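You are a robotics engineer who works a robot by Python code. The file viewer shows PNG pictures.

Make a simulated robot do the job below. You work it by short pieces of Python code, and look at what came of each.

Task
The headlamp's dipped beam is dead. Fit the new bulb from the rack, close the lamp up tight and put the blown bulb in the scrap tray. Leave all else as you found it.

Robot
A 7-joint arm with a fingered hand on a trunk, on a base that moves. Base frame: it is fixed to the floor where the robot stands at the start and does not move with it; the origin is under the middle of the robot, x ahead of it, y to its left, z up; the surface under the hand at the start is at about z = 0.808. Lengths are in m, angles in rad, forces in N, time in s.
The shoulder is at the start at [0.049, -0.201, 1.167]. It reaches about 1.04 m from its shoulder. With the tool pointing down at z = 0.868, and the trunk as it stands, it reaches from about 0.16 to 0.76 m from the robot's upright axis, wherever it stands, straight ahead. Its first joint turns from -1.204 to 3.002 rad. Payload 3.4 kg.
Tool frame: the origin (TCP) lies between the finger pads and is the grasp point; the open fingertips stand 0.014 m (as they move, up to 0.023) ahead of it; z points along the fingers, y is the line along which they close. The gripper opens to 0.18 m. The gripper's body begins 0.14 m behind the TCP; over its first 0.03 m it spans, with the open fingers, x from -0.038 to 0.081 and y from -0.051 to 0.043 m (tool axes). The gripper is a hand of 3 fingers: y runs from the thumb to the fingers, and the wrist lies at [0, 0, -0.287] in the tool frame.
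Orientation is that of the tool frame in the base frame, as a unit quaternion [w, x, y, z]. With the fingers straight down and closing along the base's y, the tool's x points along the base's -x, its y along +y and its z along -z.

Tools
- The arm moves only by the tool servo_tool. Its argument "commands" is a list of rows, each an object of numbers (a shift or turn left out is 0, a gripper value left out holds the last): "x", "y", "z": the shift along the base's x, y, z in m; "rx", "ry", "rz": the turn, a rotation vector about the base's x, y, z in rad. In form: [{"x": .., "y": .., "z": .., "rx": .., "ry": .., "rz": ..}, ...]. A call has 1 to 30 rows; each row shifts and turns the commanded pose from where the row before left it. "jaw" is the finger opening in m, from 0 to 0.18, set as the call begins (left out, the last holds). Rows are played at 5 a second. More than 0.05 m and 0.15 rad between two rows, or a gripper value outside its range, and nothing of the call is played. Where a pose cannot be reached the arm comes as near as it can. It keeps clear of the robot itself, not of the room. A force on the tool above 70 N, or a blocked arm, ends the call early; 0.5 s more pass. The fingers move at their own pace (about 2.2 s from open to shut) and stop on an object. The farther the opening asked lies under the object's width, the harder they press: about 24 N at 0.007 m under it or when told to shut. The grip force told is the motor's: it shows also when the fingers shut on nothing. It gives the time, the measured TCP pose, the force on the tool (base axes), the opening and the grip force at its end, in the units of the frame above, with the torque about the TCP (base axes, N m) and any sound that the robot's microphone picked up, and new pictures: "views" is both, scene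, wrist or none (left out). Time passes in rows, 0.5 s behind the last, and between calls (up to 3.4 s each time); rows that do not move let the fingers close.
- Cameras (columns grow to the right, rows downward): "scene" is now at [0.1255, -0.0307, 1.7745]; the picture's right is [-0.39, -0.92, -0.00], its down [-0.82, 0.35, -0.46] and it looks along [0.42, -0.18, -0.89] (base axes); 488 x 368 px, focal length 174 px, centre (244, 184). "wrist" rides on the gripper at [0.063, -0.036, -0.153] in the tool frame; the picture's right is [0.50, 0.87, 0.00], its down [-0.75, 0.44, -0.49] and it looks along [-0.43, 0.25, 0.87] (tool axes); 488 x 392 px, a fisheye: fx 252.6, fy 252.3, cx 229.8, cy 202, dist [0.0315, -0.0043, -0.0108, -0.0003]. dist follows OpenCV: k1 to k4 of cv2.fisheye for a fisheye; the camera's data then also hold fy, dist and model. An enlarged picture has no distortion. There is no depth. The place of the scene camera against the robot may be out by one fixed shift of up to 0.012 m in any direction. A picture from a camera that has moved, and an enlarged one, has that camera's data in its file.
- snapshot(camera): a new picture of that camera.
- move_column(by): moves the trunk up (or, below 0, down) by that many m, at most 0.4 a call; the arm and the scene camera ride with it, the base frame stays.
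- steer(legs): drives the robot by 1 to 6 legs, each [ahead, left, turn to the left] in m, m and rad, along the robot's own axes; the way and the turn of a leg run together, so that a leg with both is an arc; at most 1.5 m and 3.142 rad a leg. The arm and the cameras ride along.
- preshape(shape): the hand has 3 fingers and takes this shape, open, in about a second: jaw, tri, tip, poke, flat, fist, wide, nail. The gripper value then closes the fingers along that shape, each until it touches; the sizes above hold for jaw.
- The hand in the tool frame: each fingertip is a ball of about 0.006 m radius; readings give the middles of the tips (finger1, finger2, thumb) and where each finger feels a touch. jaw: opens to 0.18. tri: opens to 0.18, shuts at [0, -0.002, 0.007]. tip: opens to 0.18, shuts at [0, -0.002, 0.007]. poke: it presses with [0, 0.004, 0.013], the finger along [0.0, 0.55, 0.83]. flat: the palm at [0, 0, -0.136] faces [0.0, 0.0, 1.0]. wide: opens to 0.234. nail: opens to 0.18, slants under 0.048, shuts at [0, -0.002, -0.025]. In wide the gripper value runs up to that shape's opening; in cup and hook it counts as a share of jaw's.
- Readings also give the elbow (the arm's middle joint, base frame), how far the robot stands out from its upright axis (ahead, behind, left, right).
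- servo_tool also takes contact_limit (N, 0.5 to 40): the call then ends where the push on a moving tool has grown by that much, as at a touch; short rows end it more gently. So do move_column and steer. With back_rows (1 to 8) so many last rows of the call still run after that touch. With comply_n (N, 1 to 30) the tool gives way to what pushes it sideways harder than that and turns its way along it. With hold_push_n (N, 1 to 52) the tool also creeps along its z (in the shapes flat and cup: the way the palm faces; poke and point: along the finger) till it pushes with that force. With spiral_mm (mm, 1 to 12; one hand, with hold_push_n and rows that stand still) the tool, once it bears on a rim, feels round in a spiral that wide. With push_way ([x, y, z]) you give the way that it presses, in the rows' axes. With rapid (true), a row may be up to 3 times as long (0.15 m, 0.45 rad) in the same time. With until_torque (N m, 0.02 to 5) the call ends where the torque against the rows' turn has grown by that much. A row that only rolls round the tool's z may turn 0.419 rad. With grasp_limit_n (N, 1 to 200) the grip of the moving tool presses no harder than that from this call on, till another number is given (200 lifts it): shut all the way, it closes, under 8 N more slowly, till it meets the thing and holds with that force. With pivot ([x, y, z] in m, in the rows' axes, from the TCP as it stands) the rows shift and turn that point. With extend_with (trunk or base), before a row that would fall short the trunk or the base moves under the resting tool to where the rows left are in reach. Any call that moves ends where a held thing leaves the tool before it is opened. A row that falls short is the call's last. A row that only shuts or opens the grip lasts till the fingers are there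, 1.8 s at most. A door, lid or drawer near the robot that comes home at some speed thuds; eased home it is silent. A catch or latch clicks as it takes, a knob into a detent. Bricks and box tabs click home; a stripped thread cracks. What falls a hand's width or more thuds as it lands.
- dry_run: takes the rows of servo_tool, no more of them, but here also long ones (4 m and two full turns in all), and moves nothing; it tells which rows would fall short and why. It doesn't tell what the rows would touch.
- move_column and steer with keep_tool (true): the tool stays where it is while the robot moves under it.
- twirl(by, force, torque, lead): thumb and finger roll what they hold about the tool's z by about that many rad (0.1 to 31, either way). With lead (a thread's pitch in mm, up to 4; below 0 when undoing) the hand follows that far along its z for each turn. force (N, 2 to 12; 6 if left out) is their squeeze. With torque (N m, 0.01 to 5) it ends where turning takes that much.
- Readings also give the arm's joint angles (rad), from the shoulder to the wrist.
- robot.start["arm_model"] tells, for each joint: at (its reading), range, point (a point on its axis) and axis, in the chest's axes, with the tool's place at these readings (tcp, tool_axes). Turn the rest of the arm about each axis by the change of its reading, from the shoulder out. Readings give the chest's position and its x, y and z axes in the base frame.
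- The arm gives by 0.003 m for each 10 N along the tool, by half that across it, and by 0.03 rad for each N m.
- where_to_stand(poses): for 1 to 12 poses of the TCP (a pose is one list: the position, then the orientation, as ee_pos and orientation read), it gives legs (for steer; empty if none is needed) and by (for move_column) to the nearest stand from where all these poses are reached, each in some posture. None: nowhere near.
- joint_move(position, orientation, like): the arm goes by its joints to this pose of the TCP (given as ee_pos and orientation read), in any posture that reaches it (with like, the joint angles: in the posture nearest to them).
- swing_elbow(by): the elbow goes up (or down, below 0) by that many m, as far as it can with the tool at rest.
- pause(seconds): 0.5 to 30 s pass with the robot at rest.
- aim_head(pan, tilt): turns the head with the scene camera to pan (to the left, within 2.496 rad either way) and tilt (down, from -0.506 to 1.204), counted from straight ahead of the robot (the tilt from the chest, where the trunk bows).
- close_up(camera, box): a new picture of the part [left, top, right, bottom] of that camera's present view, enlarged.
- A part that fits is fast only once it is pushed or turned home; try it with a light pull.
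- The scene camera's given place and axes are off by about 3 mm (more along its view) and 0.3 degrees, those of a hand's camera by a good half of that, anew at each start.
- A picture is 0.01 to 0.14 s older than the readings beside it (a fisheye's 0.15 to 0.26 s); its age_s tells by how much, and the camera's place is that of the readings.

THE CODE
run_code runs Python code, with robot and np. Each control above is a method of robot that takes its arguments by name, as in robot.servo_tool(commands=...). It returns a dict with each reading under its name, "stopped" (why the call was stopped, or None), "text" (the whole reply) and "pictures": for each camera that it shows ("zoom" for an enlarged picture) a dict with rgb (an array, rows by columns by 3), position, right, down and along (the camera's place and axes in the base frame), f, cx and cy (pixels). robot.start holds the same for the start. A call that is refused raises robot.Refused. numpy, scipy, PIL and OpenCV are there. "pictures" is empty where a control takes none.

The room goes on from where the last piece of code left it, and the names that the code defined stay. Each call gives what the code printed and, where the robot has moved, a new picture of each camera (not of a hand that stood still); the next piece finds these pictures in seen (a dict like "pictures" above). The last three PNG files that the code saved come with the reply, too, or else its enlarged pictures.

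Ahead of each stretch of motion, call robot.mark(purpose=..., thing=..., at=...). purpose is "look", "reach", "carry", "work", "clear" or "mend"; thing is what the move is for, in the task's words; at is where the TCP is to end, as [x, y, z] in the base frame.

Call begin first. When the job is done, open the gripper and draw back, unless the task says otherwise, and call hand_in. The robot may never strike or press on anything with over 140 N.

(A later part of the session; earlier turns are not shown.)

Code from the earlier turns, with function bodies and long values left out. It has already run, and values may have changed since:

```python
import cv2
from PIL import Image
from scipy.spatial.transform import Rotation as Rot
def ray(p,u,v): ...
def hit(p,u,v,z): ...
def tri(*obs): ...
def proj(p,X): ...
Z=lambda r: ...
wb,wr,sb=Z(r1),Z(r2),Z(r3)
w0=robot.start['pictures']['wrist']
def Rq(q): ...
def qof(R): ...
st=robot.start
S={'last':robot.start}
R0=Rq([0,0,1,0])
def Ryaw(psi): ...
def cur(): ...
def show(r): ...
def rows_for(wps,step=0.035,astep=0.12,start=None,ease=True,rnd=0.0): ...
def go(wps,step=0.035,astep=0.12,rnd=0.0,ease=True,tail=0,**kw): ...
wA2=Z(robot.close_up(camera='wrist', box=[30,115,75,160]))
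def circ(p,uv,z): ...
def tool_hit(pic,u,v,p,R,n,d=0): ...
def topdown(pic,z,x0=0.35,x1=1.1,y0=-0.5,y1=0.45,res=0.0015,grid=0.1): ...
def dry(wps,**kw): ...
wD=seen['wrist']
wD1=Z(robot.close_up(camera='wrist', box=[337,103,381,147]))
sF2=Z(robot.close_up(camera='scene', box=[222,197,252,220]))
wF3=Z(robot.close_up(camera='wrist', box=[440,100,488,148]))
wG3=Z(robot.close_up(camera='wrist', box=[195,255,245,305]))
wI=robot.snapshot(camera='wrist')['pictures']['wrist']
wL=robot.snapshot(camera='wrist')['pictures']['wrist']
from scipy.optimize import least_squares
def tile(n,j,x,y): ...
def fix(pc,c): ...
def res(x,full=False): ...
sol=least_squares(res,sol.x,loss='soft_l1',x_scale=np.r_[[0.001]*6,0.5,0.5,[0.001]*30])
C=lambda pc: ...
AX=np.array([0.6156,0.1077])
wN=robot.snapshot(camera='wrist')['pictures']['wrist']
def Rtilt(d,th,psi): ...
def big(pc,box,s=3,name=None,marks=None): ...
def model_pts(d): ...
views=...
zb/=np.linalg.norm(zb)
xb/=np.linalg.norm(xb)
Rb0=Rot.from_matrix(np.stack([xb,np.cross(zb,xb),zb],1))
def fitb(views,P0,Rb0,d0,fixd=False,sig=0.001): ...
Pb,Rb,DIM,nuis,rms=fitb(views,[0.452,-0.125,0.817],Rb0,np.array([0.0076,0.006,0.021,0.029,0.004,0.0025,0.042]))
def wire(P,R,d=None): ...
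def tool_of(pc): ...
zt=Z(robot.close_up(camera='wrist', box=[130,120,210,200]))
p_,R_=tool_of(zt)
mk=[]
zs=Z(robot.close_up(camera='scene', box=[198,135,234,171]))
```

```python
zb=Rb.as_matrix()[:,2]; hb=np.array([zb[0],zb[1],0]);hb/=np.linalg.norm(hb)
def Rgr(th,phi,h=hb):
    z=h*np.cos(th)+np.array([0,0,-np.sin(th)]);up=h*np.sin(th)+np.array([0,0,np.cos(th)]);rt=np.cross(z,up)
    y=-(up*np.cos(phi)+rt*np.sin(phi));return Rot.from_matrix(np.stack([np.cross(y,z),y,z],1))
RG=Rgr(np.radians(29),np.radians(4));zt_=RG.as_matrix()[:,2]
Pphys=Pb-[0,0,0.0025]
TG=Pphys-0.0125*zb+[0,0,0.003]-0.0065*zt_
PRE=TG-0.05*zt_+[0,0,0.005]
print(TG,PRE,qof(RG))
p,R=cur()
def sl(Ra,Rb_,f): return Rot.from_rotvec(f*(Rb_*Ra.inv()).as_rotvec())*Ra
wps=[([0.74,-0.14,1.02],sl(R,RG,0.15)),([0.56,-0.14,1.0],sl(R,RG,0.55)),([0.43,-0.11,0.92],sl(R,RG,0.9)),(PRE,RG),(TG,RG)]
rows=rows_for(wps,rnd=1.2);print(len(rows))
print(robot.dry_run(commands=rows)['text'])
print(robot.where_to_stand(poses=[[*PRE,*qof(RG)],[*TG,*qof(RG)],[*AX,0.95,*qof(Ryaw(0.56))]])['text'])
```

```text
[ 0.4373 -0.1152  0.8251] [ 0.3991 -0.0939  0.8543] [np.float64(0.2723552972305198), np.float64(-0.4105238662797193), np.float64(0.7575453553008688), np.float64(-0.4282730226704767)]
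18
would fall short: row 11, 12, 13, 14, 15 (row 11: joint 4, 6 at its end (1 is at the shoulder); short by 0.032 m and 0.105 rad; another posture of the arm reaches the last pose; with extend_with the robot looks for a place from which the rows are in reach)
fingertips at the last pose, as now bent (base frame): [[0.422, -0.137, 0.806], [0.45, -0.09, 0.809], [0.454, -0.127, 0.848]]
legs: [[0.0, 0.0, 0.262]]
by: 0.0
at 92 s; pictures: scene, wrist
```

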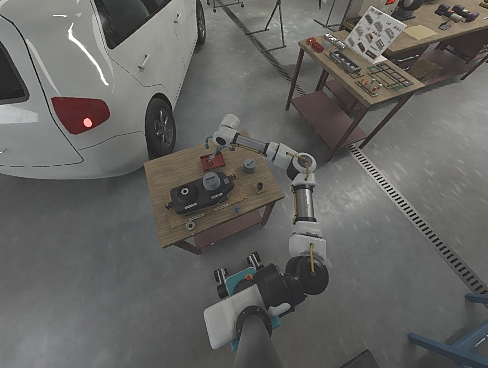

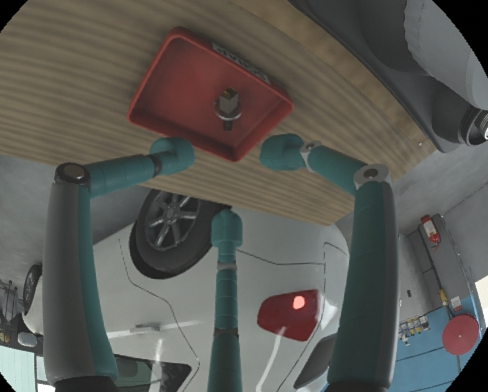

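```python
AM=robot.start['arm_model'];qa=np.array(AM['at']);rg=np.array(AM['range']);PT=np.array(AM['point']);AXS=np.array(AM['axis'])
def fk(q,cp,cR):
    Rr=np.eye(3);t=np.zeros(3);pts=[]
    for i in range(7):
        pts.append(Rr@PT[i]+t)
        Ri=Rot.from_rotvec(AXS[i]/np.linalg.norm(AXS[i])*(q[i]-qa[i])).as_matrix()
        t=t+Rr@(PT[i]-Ri@PT[i]);Rr=Rr@Ri
    return cp+cR@(Rr@np.array(AM['tcp'])+t), cR@Rr@np.array(AM['tool_axes']).T, np.array([cp+cR@x for x in pts])
L=S['last'];cp=np.array(L['chest position']);cR=np.array(L['chest axes']).T
a,b,_=fk(L['joint angles'],cp,cR);print(a,L['ee_pos'],(Rot.from_matrix(b)*cur()[1].inv()).magnitude())
def ik(P,R,q0,cp,cR,q3=None):
    def f(q):
        a,b,_=fk(q,cp,cR);o=np.r_[(a-P)*10,(Rot.from_matrix(b)*R.inv()).as_rotvec()]
        return np.r_[o,(q[1]-q3) if q3 is not None else 1e-3*(q-q0)]
    s=least_squares(f,q0);return s.x,np.linalg.norm(s.fun[:6])
for dz,dx in [(0,0),(0.1,0),(0.2,0),(0,-0.12),(0.1,-0.08)]:
    print('trunk',dz,'base',dx)
    q=np.array([1.2,0.9,-1.6,2.2,1.2,-1.8,-0.5])
    for q2 in (1.2,0.9,0.6,0.3,0.0):
        q,e=ik(PRE,RG,q,cp+[dx,0,dz],cR,q2);print('  ',q.round(2),round(e,3),'elbow',fk(q,cp+[dx,0,dz],cR)[2][3].round(2),'ok' if ((q>rg[:,0])&(q<rg[:,1])).all() else '')
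```

```text
[ 0.7994 -0.1079  0.9478] [0.8016, -0.1103, 0.9441] 0.006470743945683805
trunk 0 base 0
   [ 0.62  0.84 -1.82  2.61 -0.72 -1.79 -1.24] 0.495 elbow [ 0.18 -0.47  0.93] 
   [ 0.62  0.62 -1.8   2.52 -0.71 -2.08 -1.32] 0.318 elbow [ 0.21 -0.4   0.88] 
   [ 0.69  0.44 -1.8   2.43 -0.61 -2.34 -1.31] 0.14 elbow [ 0.25 -0.34  0.87] 
   [ 0.46  0.3  -1.53  2.3  -0.83 -2.31 -1.62] 0.0 elbow [ 0.19 -0.29  0.82] 
   [-0.18  0.   -0.99  2.25 -1.29 -1.64 -2.05] 0.0 elbow [-0.04 -0.18  0.8 ] ok
trunk 0.1 base 0
   [ 0.49  0.8  -1.76  2.36 -0.73 -1.69 -1.13] 0.425 elbow [ 0.16 -0.46  1.  ] ok
   [ 0.49  0.63 -1.75  2.28 -0.71 -1.92 -1.18] 0.257 elbow [ 0.17 -0.4   0.96] ok
   [ 0.52  0.48 -1.75  2.19 -0.66 -2.12 -1.19] 0.095 elbow [ 0.19 -0.35  0.95] 
   [ 0.05  0.3  -1.23  2.07 -1.04 -1.84 -1.59] 0.0 elbow [ 0.04 -0.29  0.89] ok
   [-0.36 -0.   -0.81  2.05 -1.33 -1.34 -1.81] 0.0 elbow [-0.1  -0.18  0.92] ok
trunk 0.2 base 0
   [ 0.42  0.75 -1.73  2.11 -0.72 -1.55 -1.  ] 0.399 elbow [ 0.14 -0.44  1.08] ok
   [ 0.41  0.61 -1.72  2.03 -0.7  -1.75 -1.03] 0.243 elbow [ 0.15 -0.4   1.05] ok
   [ 0.42  0.49 -1.73  1.94 -0.66 -1.92 -1.04] 0.089 elbow [ 0.16 -0.35  1.03] ok
   [-0.04  0.3  -1.15  1.82 -1.06 -1.63 -1.38] 0.0 elbow [ 0.01 -0.29  1.  ] ok
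   [-0.39 -0.   -0.7   1.79 -1.39 -1.17 -1.55] 0.0 elbow [-0.11 -0.18  1.02] ok
trunk 0 base -0.12
   [ 1.06  0.8  -1.82  2.47 -0.19 -1.73 -1.08] 0.422 elbow [ 0.16 -0.46  1.  ] ok
   [ 1.07  0.63 -1.81  2.4  -0.13 -1.98 -1.07] 0.254 elbow [ 0.2  -0.4   0.98] ok
   [ 1.07  0.49 -1.8   2.31 -0.07 -2.18 -1.04] 0.091 elbow [ 0.22 -0.36  0.97] 
   [ 1.58  0.3  -2.23  2.35  0.55 -2.14 -0.42] 0.0 elbow [ 0.3  -0.29  1.12] 
   [ 1.98  0.   -2.52  2.39  0.88 -1.78 -0.03] 0.0 elbow [ 0.3  -0.18  1.27] ok
trunk 0.1 base -0.08
   [ 0.74  0.78 -1.77  2.3  -0.47 -1.64 -1.08] 0.407 elbow [ 0.14 -0.45  1.03] ok
   [ 0.73  0.63 -1.77  2.22 -0.44 -1.87 -1.1 ] 0.245 elbow [ 0.16 -0.4   1.  ] ok
   [ 0.75  0.49 -1.77  2.13 -0.39 -2.05 -1.09] 0.087 elbow [ 0.18 -0.36  0.99] 
   [ 0.24  0.3  -1.21  1.99 -0.84 -1.83 -1.57] 0.0 elbow [ 0.04 -0.29  0.9 ] ok
   [-0.13 -0.   -0.79  1.95 -1.16 -1.41 -1.86] 0.0 elbow [-0.09 -0.18  0.89] ok
at 92 s; pictures: none, as the robot has not moved
```

```python
def scan(P,R,cp,cR,q0):
    out=[];q=q0.copy()
    for q1 in np.arange(2.9,0.2,-0.2):
        def f(q):
            a,b,_=fk(q,cp,cR);return np.r_[(a-P)*10,(Rot.from_matrix(b)*R.inv()).as_rotvec(),q[0]-q1]
        s=least_squares(f,q);q=s.x
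        if np.linalg.norm(s.fun)<1e-3:
            m=np.minimum(q-rg[:,0],rg[:,1]-q); out.append((q.copy(),m.min(),m.argmin()+1,fk(q,cp,cR)[2][3]))
    return out
for dz,dx,dy in [(0,0,0),(0.12,0,0),(0.24,0,0),(0,-0.1,0.1),(0.1,0,0.12)]:
    print('trunk',dz,'base',dx,dy)
    for q,m,j,e in scan(PRE,RG,cp+[dx,dy,dz],cR,np.array([2.3,-0.2,-2.3,2.2,1.2,-1.6,0.])):
        if m>-0.25: print('  ',q.round(2),round(m,2),j,e.round(2))
```

```text
trunk 0 base 0 0
   [ 2.3  -0.58 -2.5   2.61  1.24 -1.43  0.51] -0.18 2 [0.31 0.02 1.34]
   [ 2.1  -0.38 -2.48  2.61  1.19 -1.7   0.43] -0.1 4 [ 0.38 -0.04  1.3 ]
   [ 1.9  -0.18 -2.44  2.61  1.12 -1.97  0.33] -0.09 4 [ 0.42 -0.11  1.24]
   [ 1.7  -0.01 -2.37  2.6   0.99 -2.22  0.2 ] -0.21 6 [ 0.43 -0.18  1.16]
   [ 0.3   0.26 -1.38  2.28 -0.97 -2.17 -1.77] -0.16 6 [ 0.13 -0.27  0.8 ]
trunk 0.12 base 0 0
   [ 1.7  -0.38 -2.73  2.36  1.   -1.81  0.45] -0.17 3 [ 0.4  -0.05  1.28]
   [ 1.5  -0.09 -2.61  2.33  0.78 -2.1   0.22] -0.1 6 [ 0.42 -0.15  1.2 ]
   [ 0.5   0.42 -1.72  2.08 -0.64 -2.17 -1.18] -0.16 6 [ 0.19 -0.33  0.95]
   [ 0.3   0.4  -1.51  2.05 -0.82 -2.03 -1.35] -0.02 6 [ 0.13 -0.32  0.93]
trunk 0.24 base 0 0
   [ 1.3  -0.17 -2.79  2.    0.69 -1.94  0.23] -0.22 3 [ 0.39 -0.13  1.25]
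   [ 1.1   0.11 -2.56  1.94  0.32 -2.1  -0.11] -0.1 6 [ 0.36 -0.23  1.18]
   [ 0.9   0.27 -2.32  1.87 -0.01 -2.13 -0.42] -0.12 6 [ 0.31 -0.28  1.13]
   [ 0.7   0.36 -2.09  1.82 -0.29 -2.08 -0.68] -0.07 6 [ 0.25 -0.31  1.1 ]
   [ 0.5   0.4  -1.84  1.77 -0.53 -1.98 -0.88] 0.02 6 [ 0.19 -0.32  1.07]
   [ 0.3   0.4  -1.59  1.74 -0.74 -1.86 -1.05] 0.15 6 [ 0.12 -0.32  1.05]
trunk 0 base -0.1 0.1
trunk 0.1 base 0 0.12
at 92 s; pictures: none, as the robot has not moved
```

```python
def best(P,R,cp,cR,q0=np.array([1.5,0.0,-2.2,2.1,0.8,-1.8,0.]),lo=0.6):
    from scipy.optimize import minimize
    def con(x):
        a,b,_=fk(x[:7],cp,cR);return np.r_[(a-P)*10,(Rot.from_matrix(b)*R.inv()).as_rotvec()]
    s=minimize(lambda x:-x[7],np.r_[q0,0],constraints=[dict(type='eq',fun=con),dict(type='ineq',fun=lambda x:np.r_[x[:7]-rg[:,0]-x[7],rg[:,1]-x[:7]-x[7],x[0]-lo])],method='SLSQP',options=dict(maxiter=60))
    return s.x[7] if np.linalg.norm(con(s.x))<1e-3 else -9,s.x[:7]
for th in (29,36):
    Rg=Rgr(np.radians(th),np.radians(4))
    for dz,dx,dy in [(0,0,0),(0.08,0,0),(0.16,0,0),(0.25,0,0),(0,-0.1,0),(0,-0.2,0),(0.08,-0.1,0),(0,-0.3,0),(0.0,-0.15,0.1)]:
        m,q=best(TG,Rg,cp+[dx,dy,dz],cR);print(th,(dz,dx,dy),round(m,2),q.round(2),fk(q,cp+[dx,dy,dz],cR)[2][3].round(2))
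```

```text
29 (0, 0, 0) -0.01 [ 1.79 -0.01 -2.54  2.52  0.86 -2.02  0.16] [ 0.43 -0.18  1.19]
29 (0.08, 0, 0) -0.05 [ 1.55  0.03 -2.62  2.33  0.66 -2.06  0.1 ] [ 0.43 -0.2   1.18]
29 (0.16, 0, 0) -0.04 [ 1.32  0.11 -2.61  2.1   0.44 -2.05 -0.04] [ 0.4  -0.23  1.17]
29 (0.25, 0, 0) 0.05 [ 1.05  0.19 -2.52  1.78  0.19 -1.96 -0.22] [ 0.35 -0.26  1.18]
29 (0, -0.1, 0) 0.1 [ 1.77  0.21 -2.47  2.31  0.64 -1.91 -0.22] [ 0.33 -0.26  1.19]
29 (0, -0.2, 0) 0.24 [ 1.69  0.33 -2.32  2.05  0.51 -1.77 -0.54] [ 0.22 -0.3   1.16]
29 (0.08, -0.1, 0) 0.09 [ 1.54  0.23 -2.48  2.13  0.46 -1.92 -0.27] [ 0.32 -0.27  1.18]
29 (0, -0.3, 0) 0.41 [ 1.58  0.34 -2.16  1.74  0.43 -1.6  -0.8 ] [ 0.12 -0.31  1.12]
29 (0.0, -0.15, 0.1) 0.19 [ 1.63  0.64 -2.37  2.26  0.24 -1.81 -0.61] [ 0.22 -0.31  1.14]
36 (0, 0, 0) -0.04 [ 1.71  0.21 -2.41  2.55  0.73 -2.05 -0.06] [ 0.43 -0.26  1.16]
36 (0.08, 0, 0) 0.02 [ 1.57  0.16 -2.54  2.38  0.6  -1.98 -0.03] [ 0.43 -0.24  1.19]
36 (0.16, 0, 0) 0.04 [ 1.33  0.22 -2.53  2.16  0.39 -1.97 -0.15] [ 0.4  -0.27  1.18]
36 (0.25, 0, 0) 0.13 [ 1.07  0.28 -2.43  1.86  0.16 -1.88 -0.31] [ 0.35 -0.29  1.19]
36 (0, -0.1, 0) 0.17 [ 1.76  0.32 -2.37  2.34  0.65 -1.83 -0.34] [ 0.32 -0.3   1.19]
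36 (0, -0.2, 0) 0.32 [ 1.7   0.39 -2.24  2.07  0.58 -1.69 -0.62] [ 0.22 -0.33  1.16]
36 (0.08, -0.1, 0) 0.17 [ 1.55  0.32 -2.39  2.18  0.47 -1.83 -0.37] [ 0.32 -0.3   1.18]
36 (0, -0.3, 0) 0.47 [ 1.6   0.38 -2.09  1.75  0.54 -1.53 -0.87] [ 0.12 -0.32  1.13]
36 (0.0, -0.15, 0.1) 0.24 [ 1.5   0.75 -2.12  2.27  0.27 -1.77 -0.81] [ 0.19 -0.35  1.11]
at 92 s; pictures: none, as the robot has not moved
```

```python
a=topdown(C(wI),0.0,x0=-1.5,x1=0.6,y0=-1.0,y1=1.0,res=0.005,grid=0.5);b=topdown(C(wD),0.0,x0=-1.5,x1=0.6,y0=-1.0,y1=1.0,res=0.005,grid=0.5)
Image.fromarray(np.hstack([a,b])).save('floor.png')
p,R=cur()
HI=np.array([0.625,-0.095,1.02])
wps=[([0.76,-0.12,1.015],sl(R,RG,0.25)),(HI,RG)]
print(robot.dry_run(commands=rows_for(wps,rnd=1.2)+rows_for([(PRE+[0.22,0,0],RG),(TG+[0.22,0,0],RG)],start=(HI,RG),step=0.05))['text'])
```

```text
every row is in reach
fingertips at the last pose, as now bent (base frame): [[0.641, -0.137, 0.806], [0.669, -0.09, 0.809], [0.674, -0.127, 0.849]]
at 92 s; pictures: scene, wrist, floor.png
```

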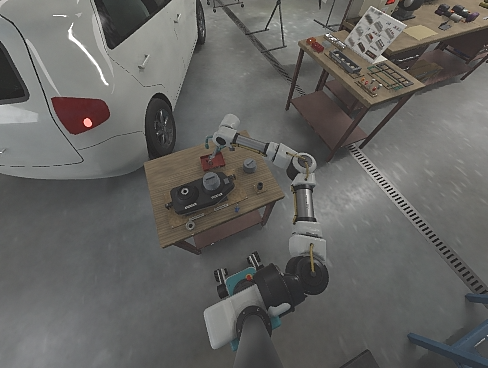

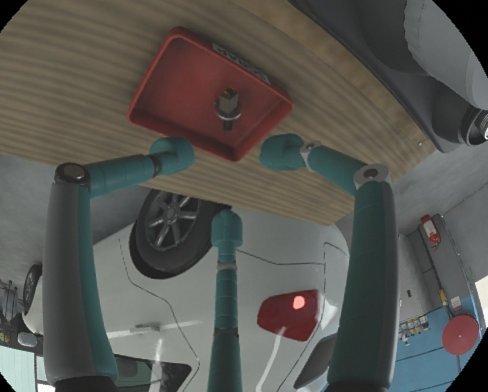

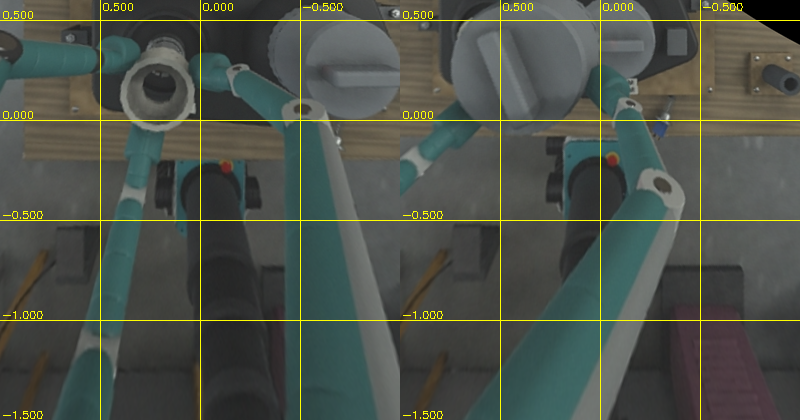

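```python
robot.mark(purpose='reach',thing='new bulb',at=list(map(float,TG)))
r=go(wps,rnd=1.2,jaw=0.036)
r=show(robot.steer(legs=[[-0.22,0,0]]))
print(r['robot x, y, heading'])
```

```text
t 96.2 stopped: None pos [ 0.6239 -0.0949  1.0186] rot [-0.9259 -0.5947  0.8997] F [0.8, 0.3, 0.5] T [0.0, 0.02, 0.0] gap 0.0358 grip 0.1
  q [2.042, 0.377, -2.072, 2.276, 0.873, -1.861, -0.686] tips [[0.0218, 0.0116, 0.0071], [-0.0215, 0.0112, 0.0067], [-0.0004, -0.0231, 0.0082]]
   {"joints allow a turn about the tool's z of": [3.84, -2.618]}
t 98.1 stopped: None pos [ 0.4047 -0.0946  1.0202] rot [-0.9259 -0.5947  0.8997] F [0.5, 0.2, -0.1] T [-0.03, 0.03, -0.03] gap 0.0358 grip 0.0
  q [2.042, 0.375, -2.072, 2.276, 0.873, -1.861, -0.686] tips [[0.0218, 0.0116, 0.0071], [-0.0215, 0.0112, 0.0067], [-0.0004, -0.0231, 0.0082]]
[-0.2141, 0.0021, 0.002]
at 98 s; pictures: scene, wrist
```

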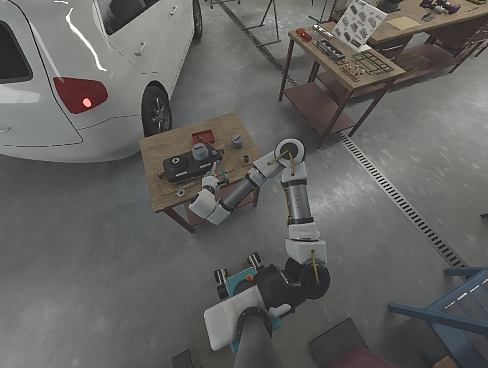

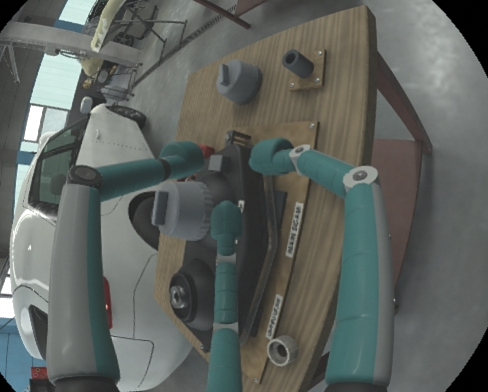

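```python
wR=seen['wrist']
r=go([(PRE+[-0.004,0.002,0.04],RG),(PRE,RG)],step=0.03,rnd=1.0,tail=1)
wS=robot.snapshot(camera='wrist')['pictures']['wrist']
u,v=proj(C(wS),Pb)[0];print(u,v)
wS1=Z(robot.close_up(camera='wrist', box=[int(u-40),int(v-40),int(u+40),int(v+40)]))
big(wS1,(60,60,428,428),2,'b1.png',[proj(C(wS1),w) for w in wire(Pb,Rb)])
big(wS1,(60,60,428,428),2,'b2.png')
```

```text
t 100.3 stopped: None pos [ 0.3992 -0.0932  0.8531] rot [-0.933  -0.5951  0.8959] F [0.1, 0.1, 0.2] T [0.02, 0.03, -0.03] gap 0.0358 grip 0.0
  q [1.773, 0.272, -2.302, 2.143, 0.616, -1.834, -0.487] tips [[0.0218, 0.0116, 0.0071], [-0.0215, 0.0112, 0.0067], [-0.0004, -0.0231, 0.0082]]
   {"joints allow a turn about the tool's z of": [3.84, -2.618]}
230.34949281376166 150.52583300818094
at 100 s; pictures: scene, wrist, b1.png, b2.png
```

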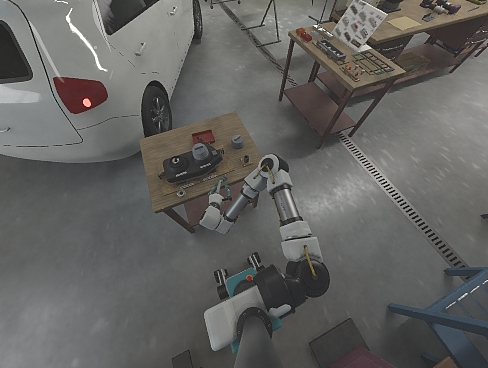

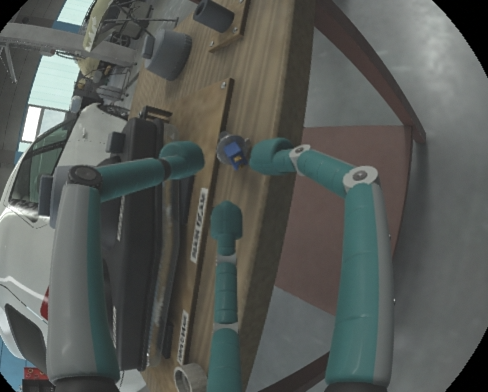

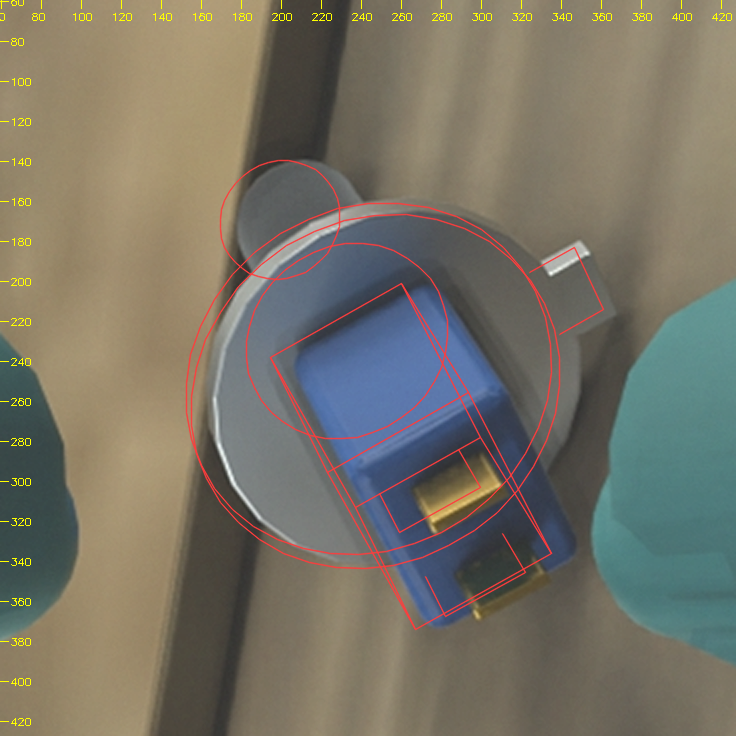

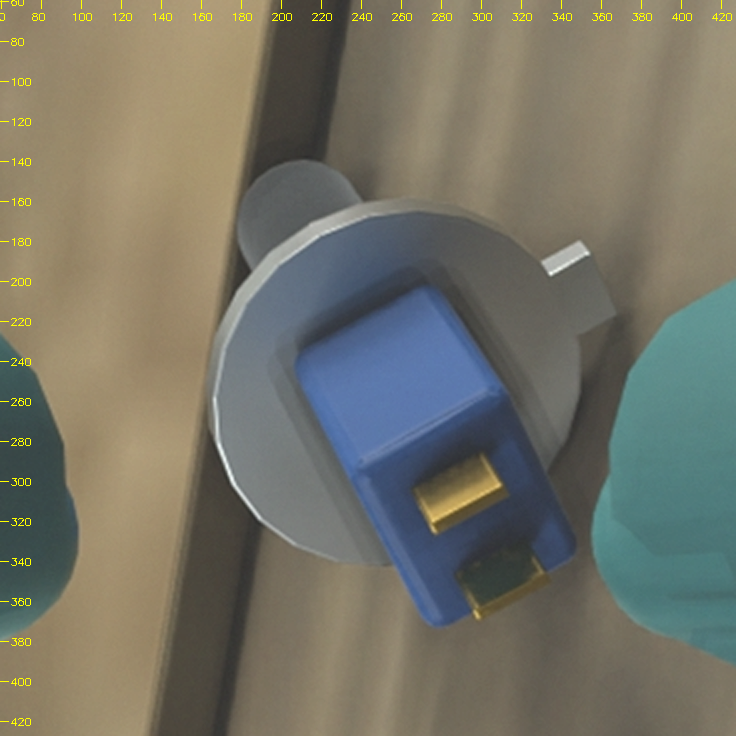

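```python
def pnp(pc,f,P0,R0_,sP=0.003,sR=0.03,spx=1.5,d=None):
    m=model_pts(DIM if d is None else d);m['tabp']=[0.019,0.003,0];m['tabm']=[0.019,-0.003,0]
    def rs(x):
        R=Rot.from_rotvec(x[3:6])*R0_
        e=proj(pc,x[:3]+R.apply([m[k] for k in f]))-np.array(list(f.values()))
        return np.r_[e.ravel()/spx,(x[:3]-P0)/sP,x[3:6]/sR]
    s=least_squares(rs,np.r_[P0,0,0,0],x_scale=[.001]*3+[.01]*3)
    return s.x[:3],Rot.from_rotvec(s.x[3:6])*R0_,(s.fun[:-6]*spx).round(1)
f=dict(re=(238,296),rf=(206,236),le=(274,376),ge=(312,254),gf=(274,199),be=(350,336),pmm=(277,324),pmp=(312,304),ppm=(299,367),ppp=(333,347),tabm=(354,187),tabp=(368,217))
P2,R2,e=pnp(C(wS1),f,Pphys,Rb,sP=0.0015);print(P2,Pphys,(R2*Rb.inv()).as_rotvec(),e)
print(tri((C(wS),226,85),(C(wR),314,127)), sol.x[8:11])
p,R=cur();print('bulb flange in tool',R.inv().apply(P2-p))
```

```text
[ 0.453  -0.1243  0.8166] [ 0.4529 -0.1238  0.8158] [ 0.0189 -0.0454 -0.002 ] [ 0.6 -1.8 -0.6  0.5  4.1 -2.8 -2.5  2.3 -2.9  2.2 -4.   1.3 -1.8  0.9
  3.8 -0.6 -3.1  0.3  2.5 -0.7  2.6 -1.4  1.4 -0.1]
(array([ 0.4938, -0.2009,  0.811 ]), [0.0009, 0.0009]) [ 0.5019 -0.2036  0.8116]
bulb flange in tool [0.0012 0.0018 0.072 ]
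at 100 s; pictures: none, as the robot has not moved
```

```python
TG=P2-0.0125*zb+[0,0,0.003]-0.0065*zt_
r=go([(TG,RG)],step=0.005,ease=False,jaw=0.029,contact_limit=3)
print(TG)
wT1=Z(robot.close_up(camera='wrist', box=[180,125,280,225]))
p,R=cur()
t=np.linspace(0,2*np.pi,30)
def balls(pc,r):
    p,R=np.array(r['ee_pos']),Rq(r['orientation']);out=[]
    for tp in r['fingertips']:
        c=p+R.apply(tp);out.append(proj(pc,c+0.006*(np.outer(np.cos(t),pc['right'])+np.outer(np.sin(t),pc['down']))))
    return out
big(wT1,(0,0,488,488),2,'b1.png',[proj(C(wT1),w) for w in wire(P2,Rb)]+balls(C(wT1),r))
print('tips in bulb frame',Rb.inv().apply(p+R.apply(r['fingertips'])-P2), 'world',p+R.apply(r['fingertips']))
```

```text
t 103.0 stopped: None pos [ 0.4374 -0.1156  0.8265] rot [-0.933  -0.5951  0.8959] F [0.0, 0.3, 0.5] T [0.02, -0.02, 0.01] gap 0.0288 grip 0.1
  q [1.756, 0.295, -2.363, 2.028, 0.555, -1.709, -0.518] tips [[0.0168, 0.0098, 0.0064], [-0.0188, 0.0106, 0.0064], [-0.0005, -0.021, 0.0073]]
   {"joints allow a turn about the tool's z of": [5.236, -2.618]}
[ 0.4374 -0.1156  0.8258]
tips in bulb frame [[ 0.0171 -0.0041 -0.0163]
 [-0.0122  0.0161 -0.0159]
 [-0.0135 -0.0194 -0.0073]] world [[ 0.4299 -0.1298  0.8138]
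 [ 0.4478 -0.0991  0.8153]
 [ 0.4514 -0.1245  0.8413]]
at 103 s; pictures: scene, wrist, b1.png
```

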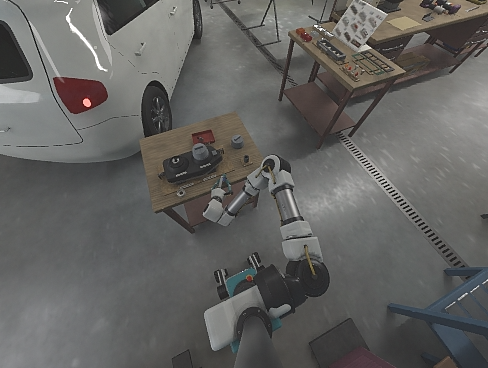

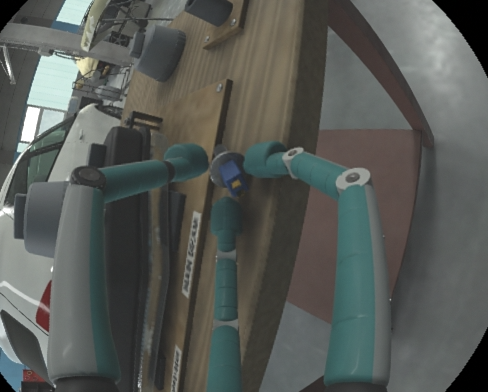

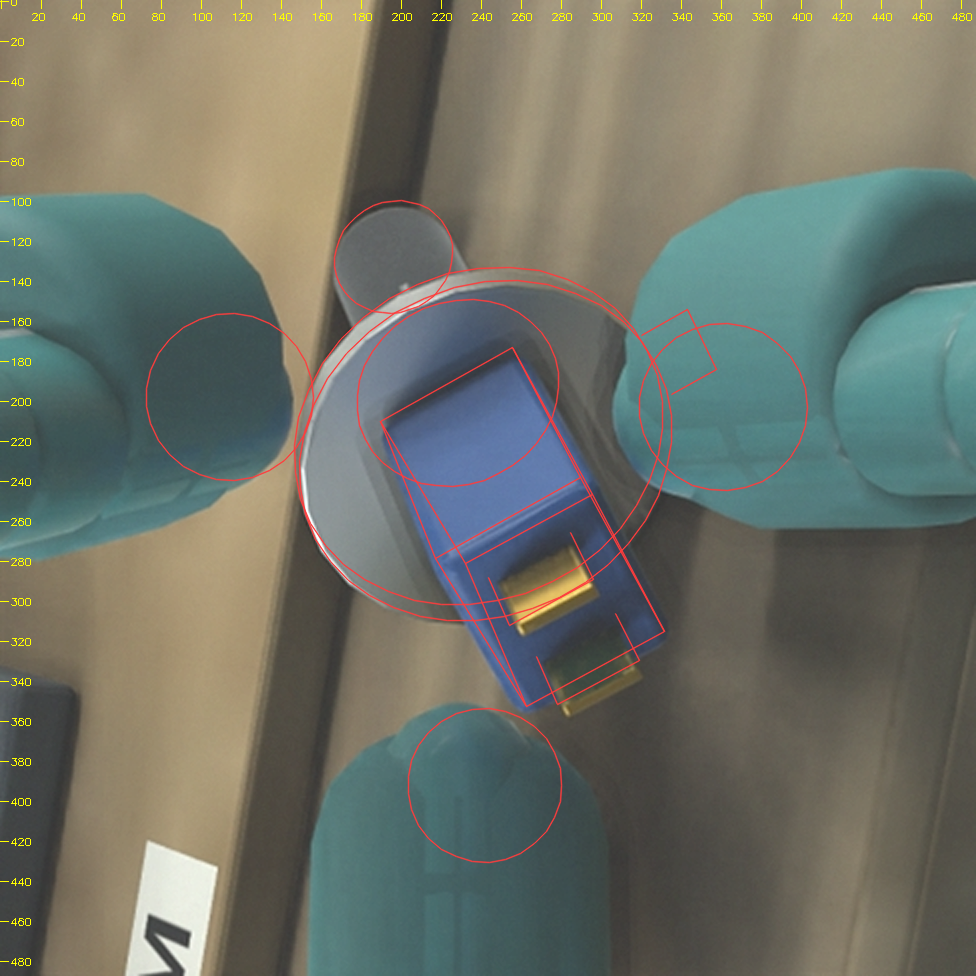

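```python
r=show(robot.servo_tool(commands=[{'z':-0.0015,'x':0.0005},{'x':0},{'x':0},{'x':0}],jaw=0.0,grasp_limit_n=12))
wU1=Z(robot.close_up(camera='wrist', box=[180,125,280,225]))
big(wU1,(0,0,488,488),2,'b1.png',[proj(C(wU1),w) for w in wire(P2,Rb)]+balls(C(wU1),r))
```

```text
t 104.4 stopped: None pos [ 0.4385 -0.1173  0.8244] rot [-0.933  -0.5951  0.8959] F [1.4, 0.0, 0.7] T [0.01, 0.03, 0.01] gap 0.0139 grip 12.3
  q [1.752, 0.297, -2.365, 2.026, 0.552, -1.707, -0.518] tips [[0.0112, 0.0049, 0.0057], [-0.0095, 0.003, 0.0061], [-0.0005, -0.0066, 0.0051]]
   {'mean force': [0.04, -0.07, -0.02], 'touch': [[0.0067, 0.0049, 0.0064], [-0.006, 0.004, 0.006], [-0.0003, -0.0043, 0.0056]], "joints allow a turn about the tool's z of": [5.236, -2.618]}
at 104 s; pictures: scene, wrist, b1.png
```

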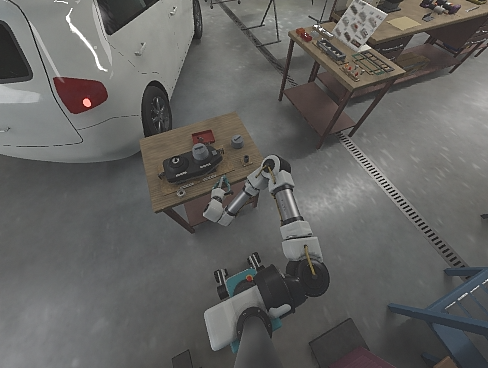

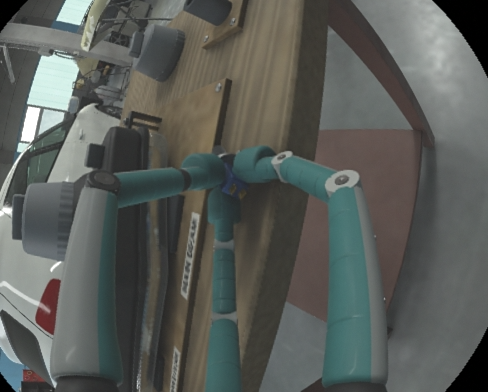

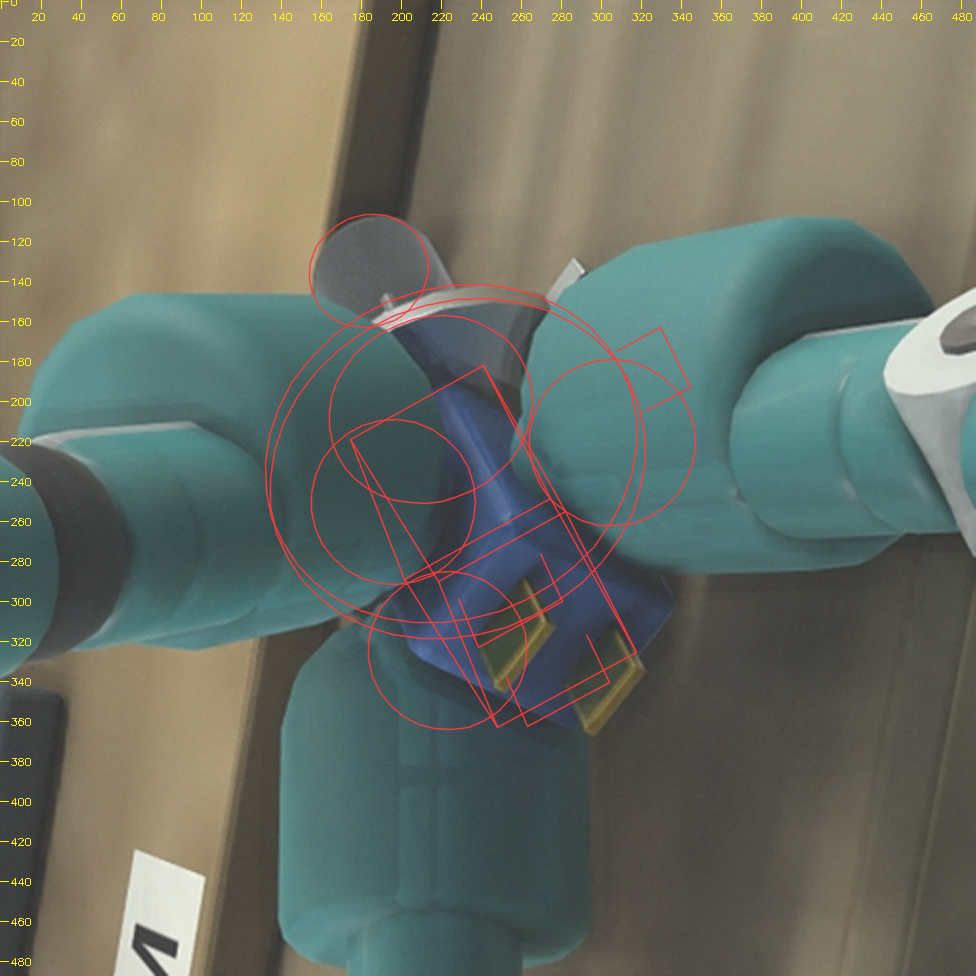

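```python
robot.mark(purpose='carry',thing='new bulb',at=[*AX,0.95])
r=show(robot.servo_tool(commands=[{'z':0.004},{'z':0.008},{'z':0.012},{'z':0.012},{'z':0.006}]))
wV1=Z(robot.close_up(camera='wrist', box=[190,130,270,210]))
big(wV1,(60,20,440,460),2,'b1.png')
u,v=proj(seen['scene'],cur()[0])[0]
sV1=Z(robot.close_up(camera='scene', box=[int(u-14),int(v-14),int(u+16),int(v+9)]));big(sV1,(0,0,488,368),2,'b2.png')
```

```text
t 106.1 stopped: None pos [ 0.4382 -0.1159  0.8654] rot [-0.9328 -0.5972  0.8957] F [-1.2, 1.4, -0.6] T [-0.01, -0.02, -0.03] gap 0.0118 grip 11.9
  q [1.819, 0.326, -2.316, 2.087, 0.599, -1.73, -0.564] tips [[0.0109, 0.0053, 0.0069], [-0.0087, 0.0052, 0.0061], [-0.0002, -0.0056, 0.0049]]
   {'touch': [[0.008, 0.0053, 0.0062], [-0.0052, 0.0052, 0.0064], [0.0002, -0.0031, 0.0061]], "joints allow a turn about the tool's z of": [5.236, -2.618]}
at 106 s; pictures: scene, wrist, b1.png, b2.png
```

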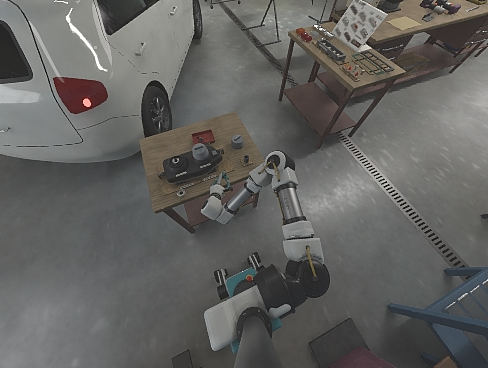

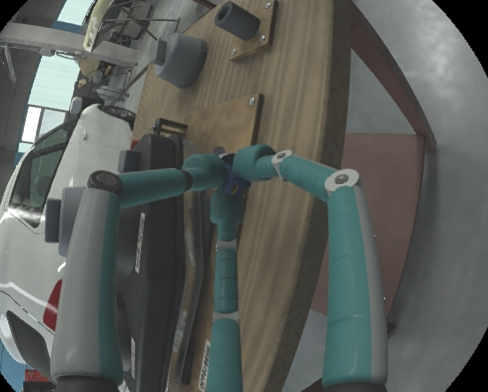

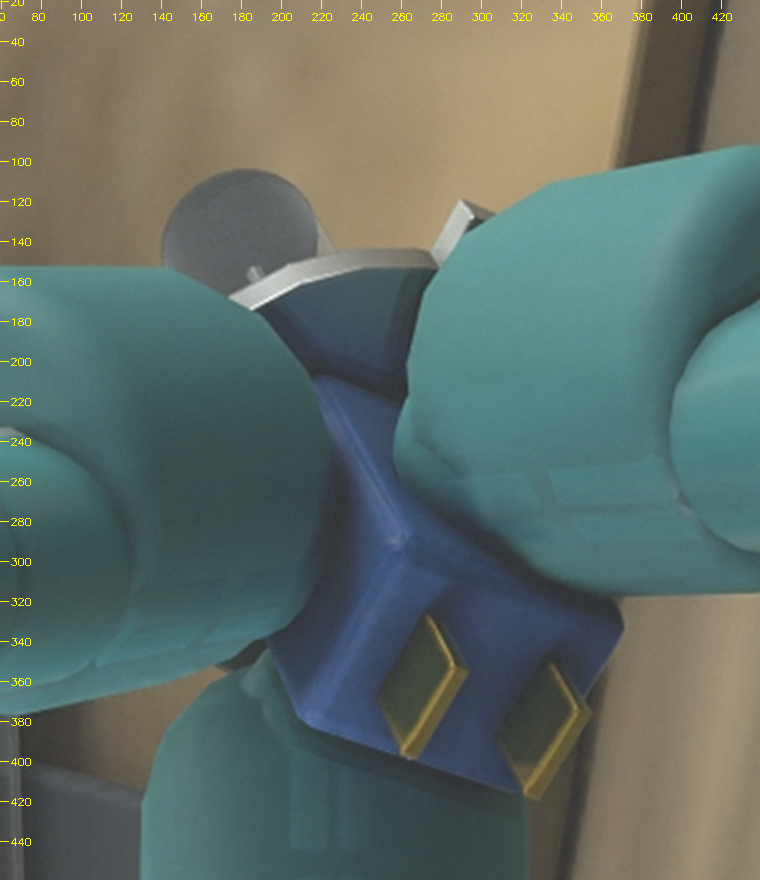

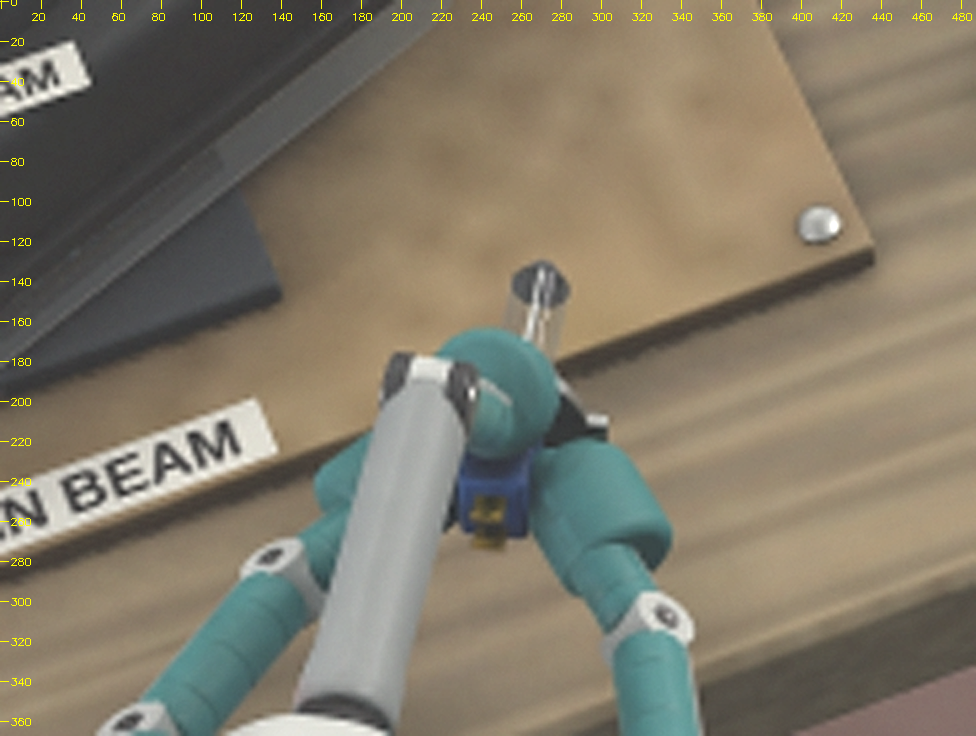

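```python
_mp=model_pts
def model_pts(d):
    m=_mp(d);m['gl']=[0,0,d[6]-0.004];m['tabp']=[0.019,0.003,0];m['tabm']=[0.019,-0.003,0];return m
v2=views+[(C(wS1),dict(f,gl=(209,170)))]
_,_,DIM2,_,rms=fitb(v2,Pb,Rb,DIM,sig=0.002);print(DIM2,rms);DIM=DIM2
fV=dict(ge=(259,290),gf=(216,206),re=(210,381),be=(373,329),pmp=(292,355),pmm=(265,398),ppp=(353,374),ppm=(326,418),gl=(180,143),tabm=(296,128))
def inhand(pc,f,P0=[0,0,0.018],E0=[0.25,0,0]):
    p,R=tool_of(pc)
    P,Rr,e=pnp(C(pc),f,p+R.apply(P0),R*Rot.from_rotvec(E0),sP=0.003,sR=0.3)
    Ph,Rh=R.inv().apply(P-p),R.inv()*Rr
    print('in hand',Ph,'rot deg',np.degrees(Rh.as_rotvec()),'res',e)
    return Ph,Rh,P,Rr
Ph,Rh,Pw,Rw=inhand(wV1,fV)
big(wV1,(60,20,440,460),2,'b1.png',[proj(C(wV1),w) for w in wire(Pw,Rw)])
big(sV1,(0,0,488,368),2,'b2.png',[proj(sV1,w) for w in wire(Pw,Rw)])
RSOCK=Ryaw(0.0)   # bulb frame in the socket: x (tab) to -x, z down
RI=RSOCK*Rh.inv();print('tool for insertion',np.degrees((RI*R0.inv()).as_rotvec()),RI.as_matrix()[:,2])
```

```text
[0.0076 0.0061 0.0209 0.0272 0.004  0.0031 0.0426] 0.6219135334095465
in hand [-0.0014  0.0024  0.0182] rot deg [15.4612 -1.6381 -3.2304] res [ 0.8  1.3 -0.8  1.4  0.8  0.3  0.8  1.5 -1.2 -1.9 -0.1  0.7 -0.9 -0.9
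 -0.1 -0.6 -0.3 -0.2  1.1 -1.6]
tool for insertion [15.4612  1.6381 -3.2304] [-0.0207  0.2672 -0.9634]
at 106 s; pictures: b1.png, b2.png
```

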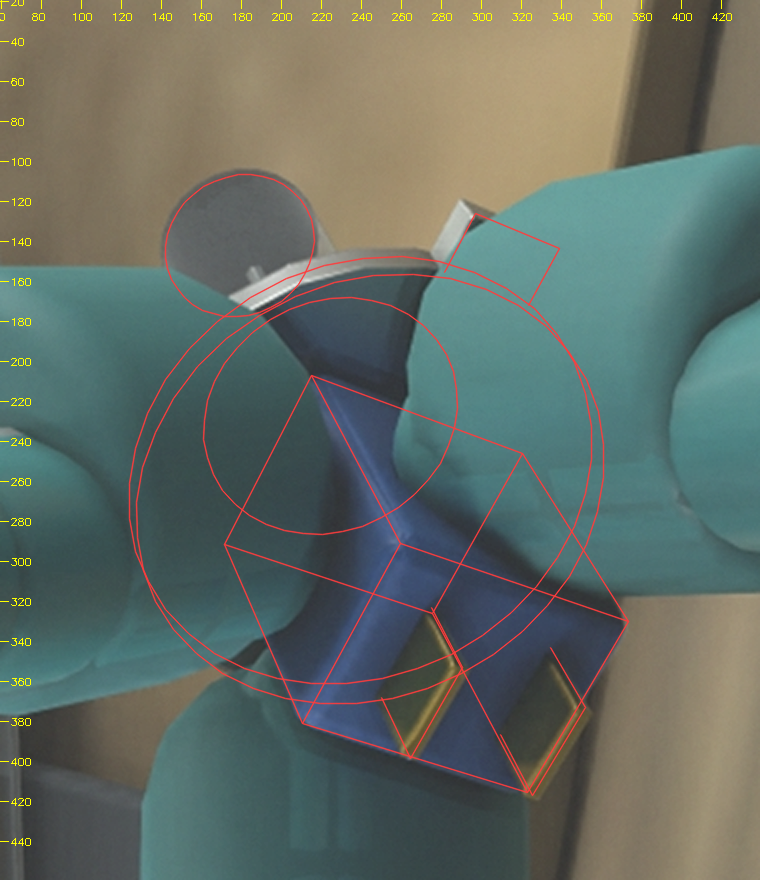

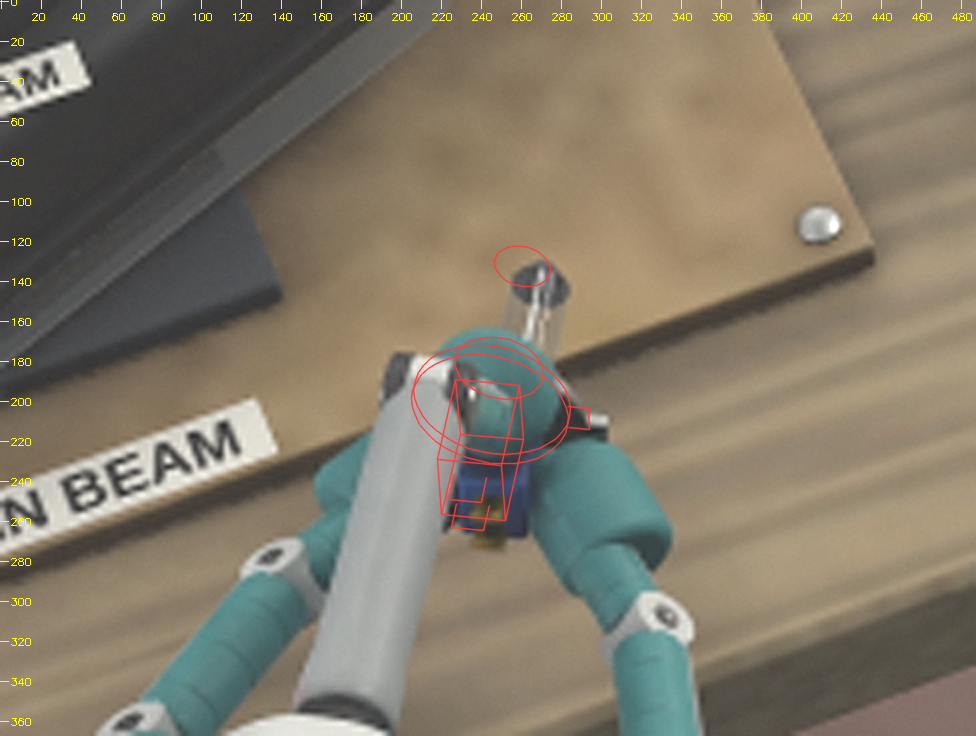

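```python
p,R=cur()
wps=[([0.44,-0.09,0.94],sl(R,RI,0.25)),([0.43,0.03,1.01],sl(R,RI,0.72)),([0.413,0.105,1.02],RI)]
t=robot.dry_run(commands=rows_for(wps,rnd=1.2,astep=0.11))['text'];print(t)
if t.startswith('every'):
    r=go(wps,rnd=1.2,astep=0.11)
    if not r['stopped']:
        r=show(robot.steer(legs=[[0.20,0,0]]));print(r['robot x, y, heading'])
        wW1=Z(robot.close_up(camera='wrist', box=[190,130,270,210]))
        wW2=Z(robot.close_up(camera='wrist', box=[150,100,270,220]))
```

```text
every row is in reach
fingertips at the last pose, as now bent (base frame): [[0.402, 0.112, 1.016], [0.422, 0.111, 1.017], [0.413, 0.101, 1.015]]
t 110.1 stopped: None pos [0.4146 0.1052 1.0233] rot [ 0.2729  0.0341 -0.0582] F [0.5, 0.0, -0.1] T [0.01, 0.02, 0.03] gap 0.0119 grip 12.1
  q [1.836, 0.246, -1.422, 1.445, 1.822, -1.527, -0.279] tips [[0.012, 0.0055, 0.0074], [-0.0087, 0.0052, 0.0061], [-0.0002, -0.0056, 0.0049]]
   {'touch': [[0.0069, 0.0064, 0.0069], [-0.0062, 0.0048, 0.0057], [-0.0003, -0.002, 0.0057]], "joints allow a turn about the tool's z of": [3.84, -2.618]}
t 112.6 stopped: None pos [0.6123 0.1059 1.022 ] rot [ 0.2749  0.0321 -0.0562] F [-0.5, 0.0, -1.2] T [0.03, -0.02, 0.02] gap 0.0116 grip 12.6
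  q [1.836, 0.248, -1.422, 1.445, 1.822, -1.527, -0.281] tips [[0.011, 0.0063, 0.0065], [-0.0093, 0.0059, 0.0065], [0.0002, -0.0067, 0.0052]]
   {'touch': [[0.0073, 0.0051, 0.0061], [-0.0065, 0.006, 0.0056], [0.0, -0.0018, 0.0069]]}
[-0.0206, -0.0018, 0.0]
at 113 s; pictures: scene, wrist, 146_zoom.png, 147_zoom.png
```

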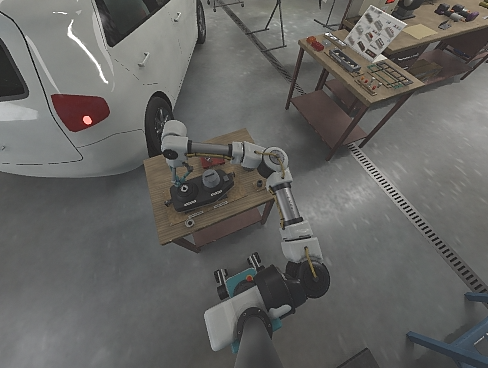

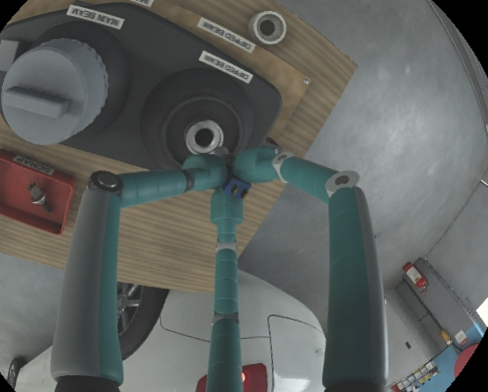

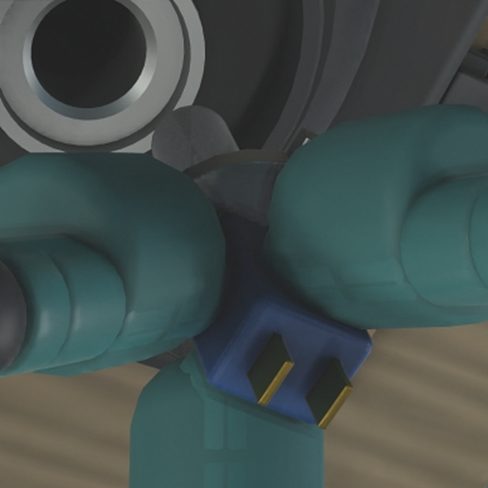

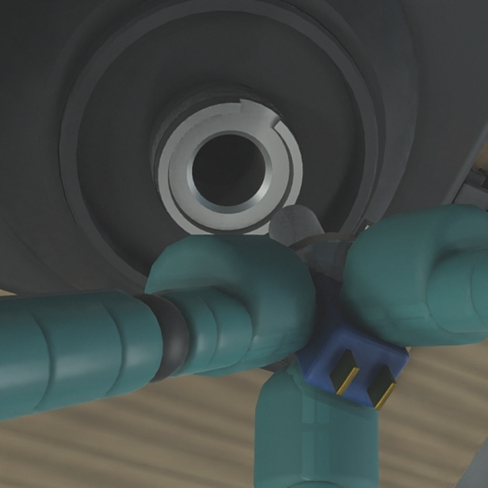

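```python
im=np.clip((wW1['rgb']/255.)**0.7*255*1.1,0,255).astype(np.uint8)
big(dict(rgb=(im/1.4).astype(np.uint8)),(110,70,410,450),2,'b1.png')
wW3=Z(robot.close_up(camera='wrist', box=[180,114,228,162]))
big(wW3,(0,0,488,488),2,'b2.png')
u,v=proj(seen['scene'],[0.615,0.108,0.97])[0]
sW1=Z(robot.close_up(camera='scene', box=[int(u-14),int(v-10),int(u+18),int(v+14)]));big(sW1,(0,0,488,368),2,'b3.png')
```

```text
at 113 s; pictures: b1.png, b2.png, b3.png
```

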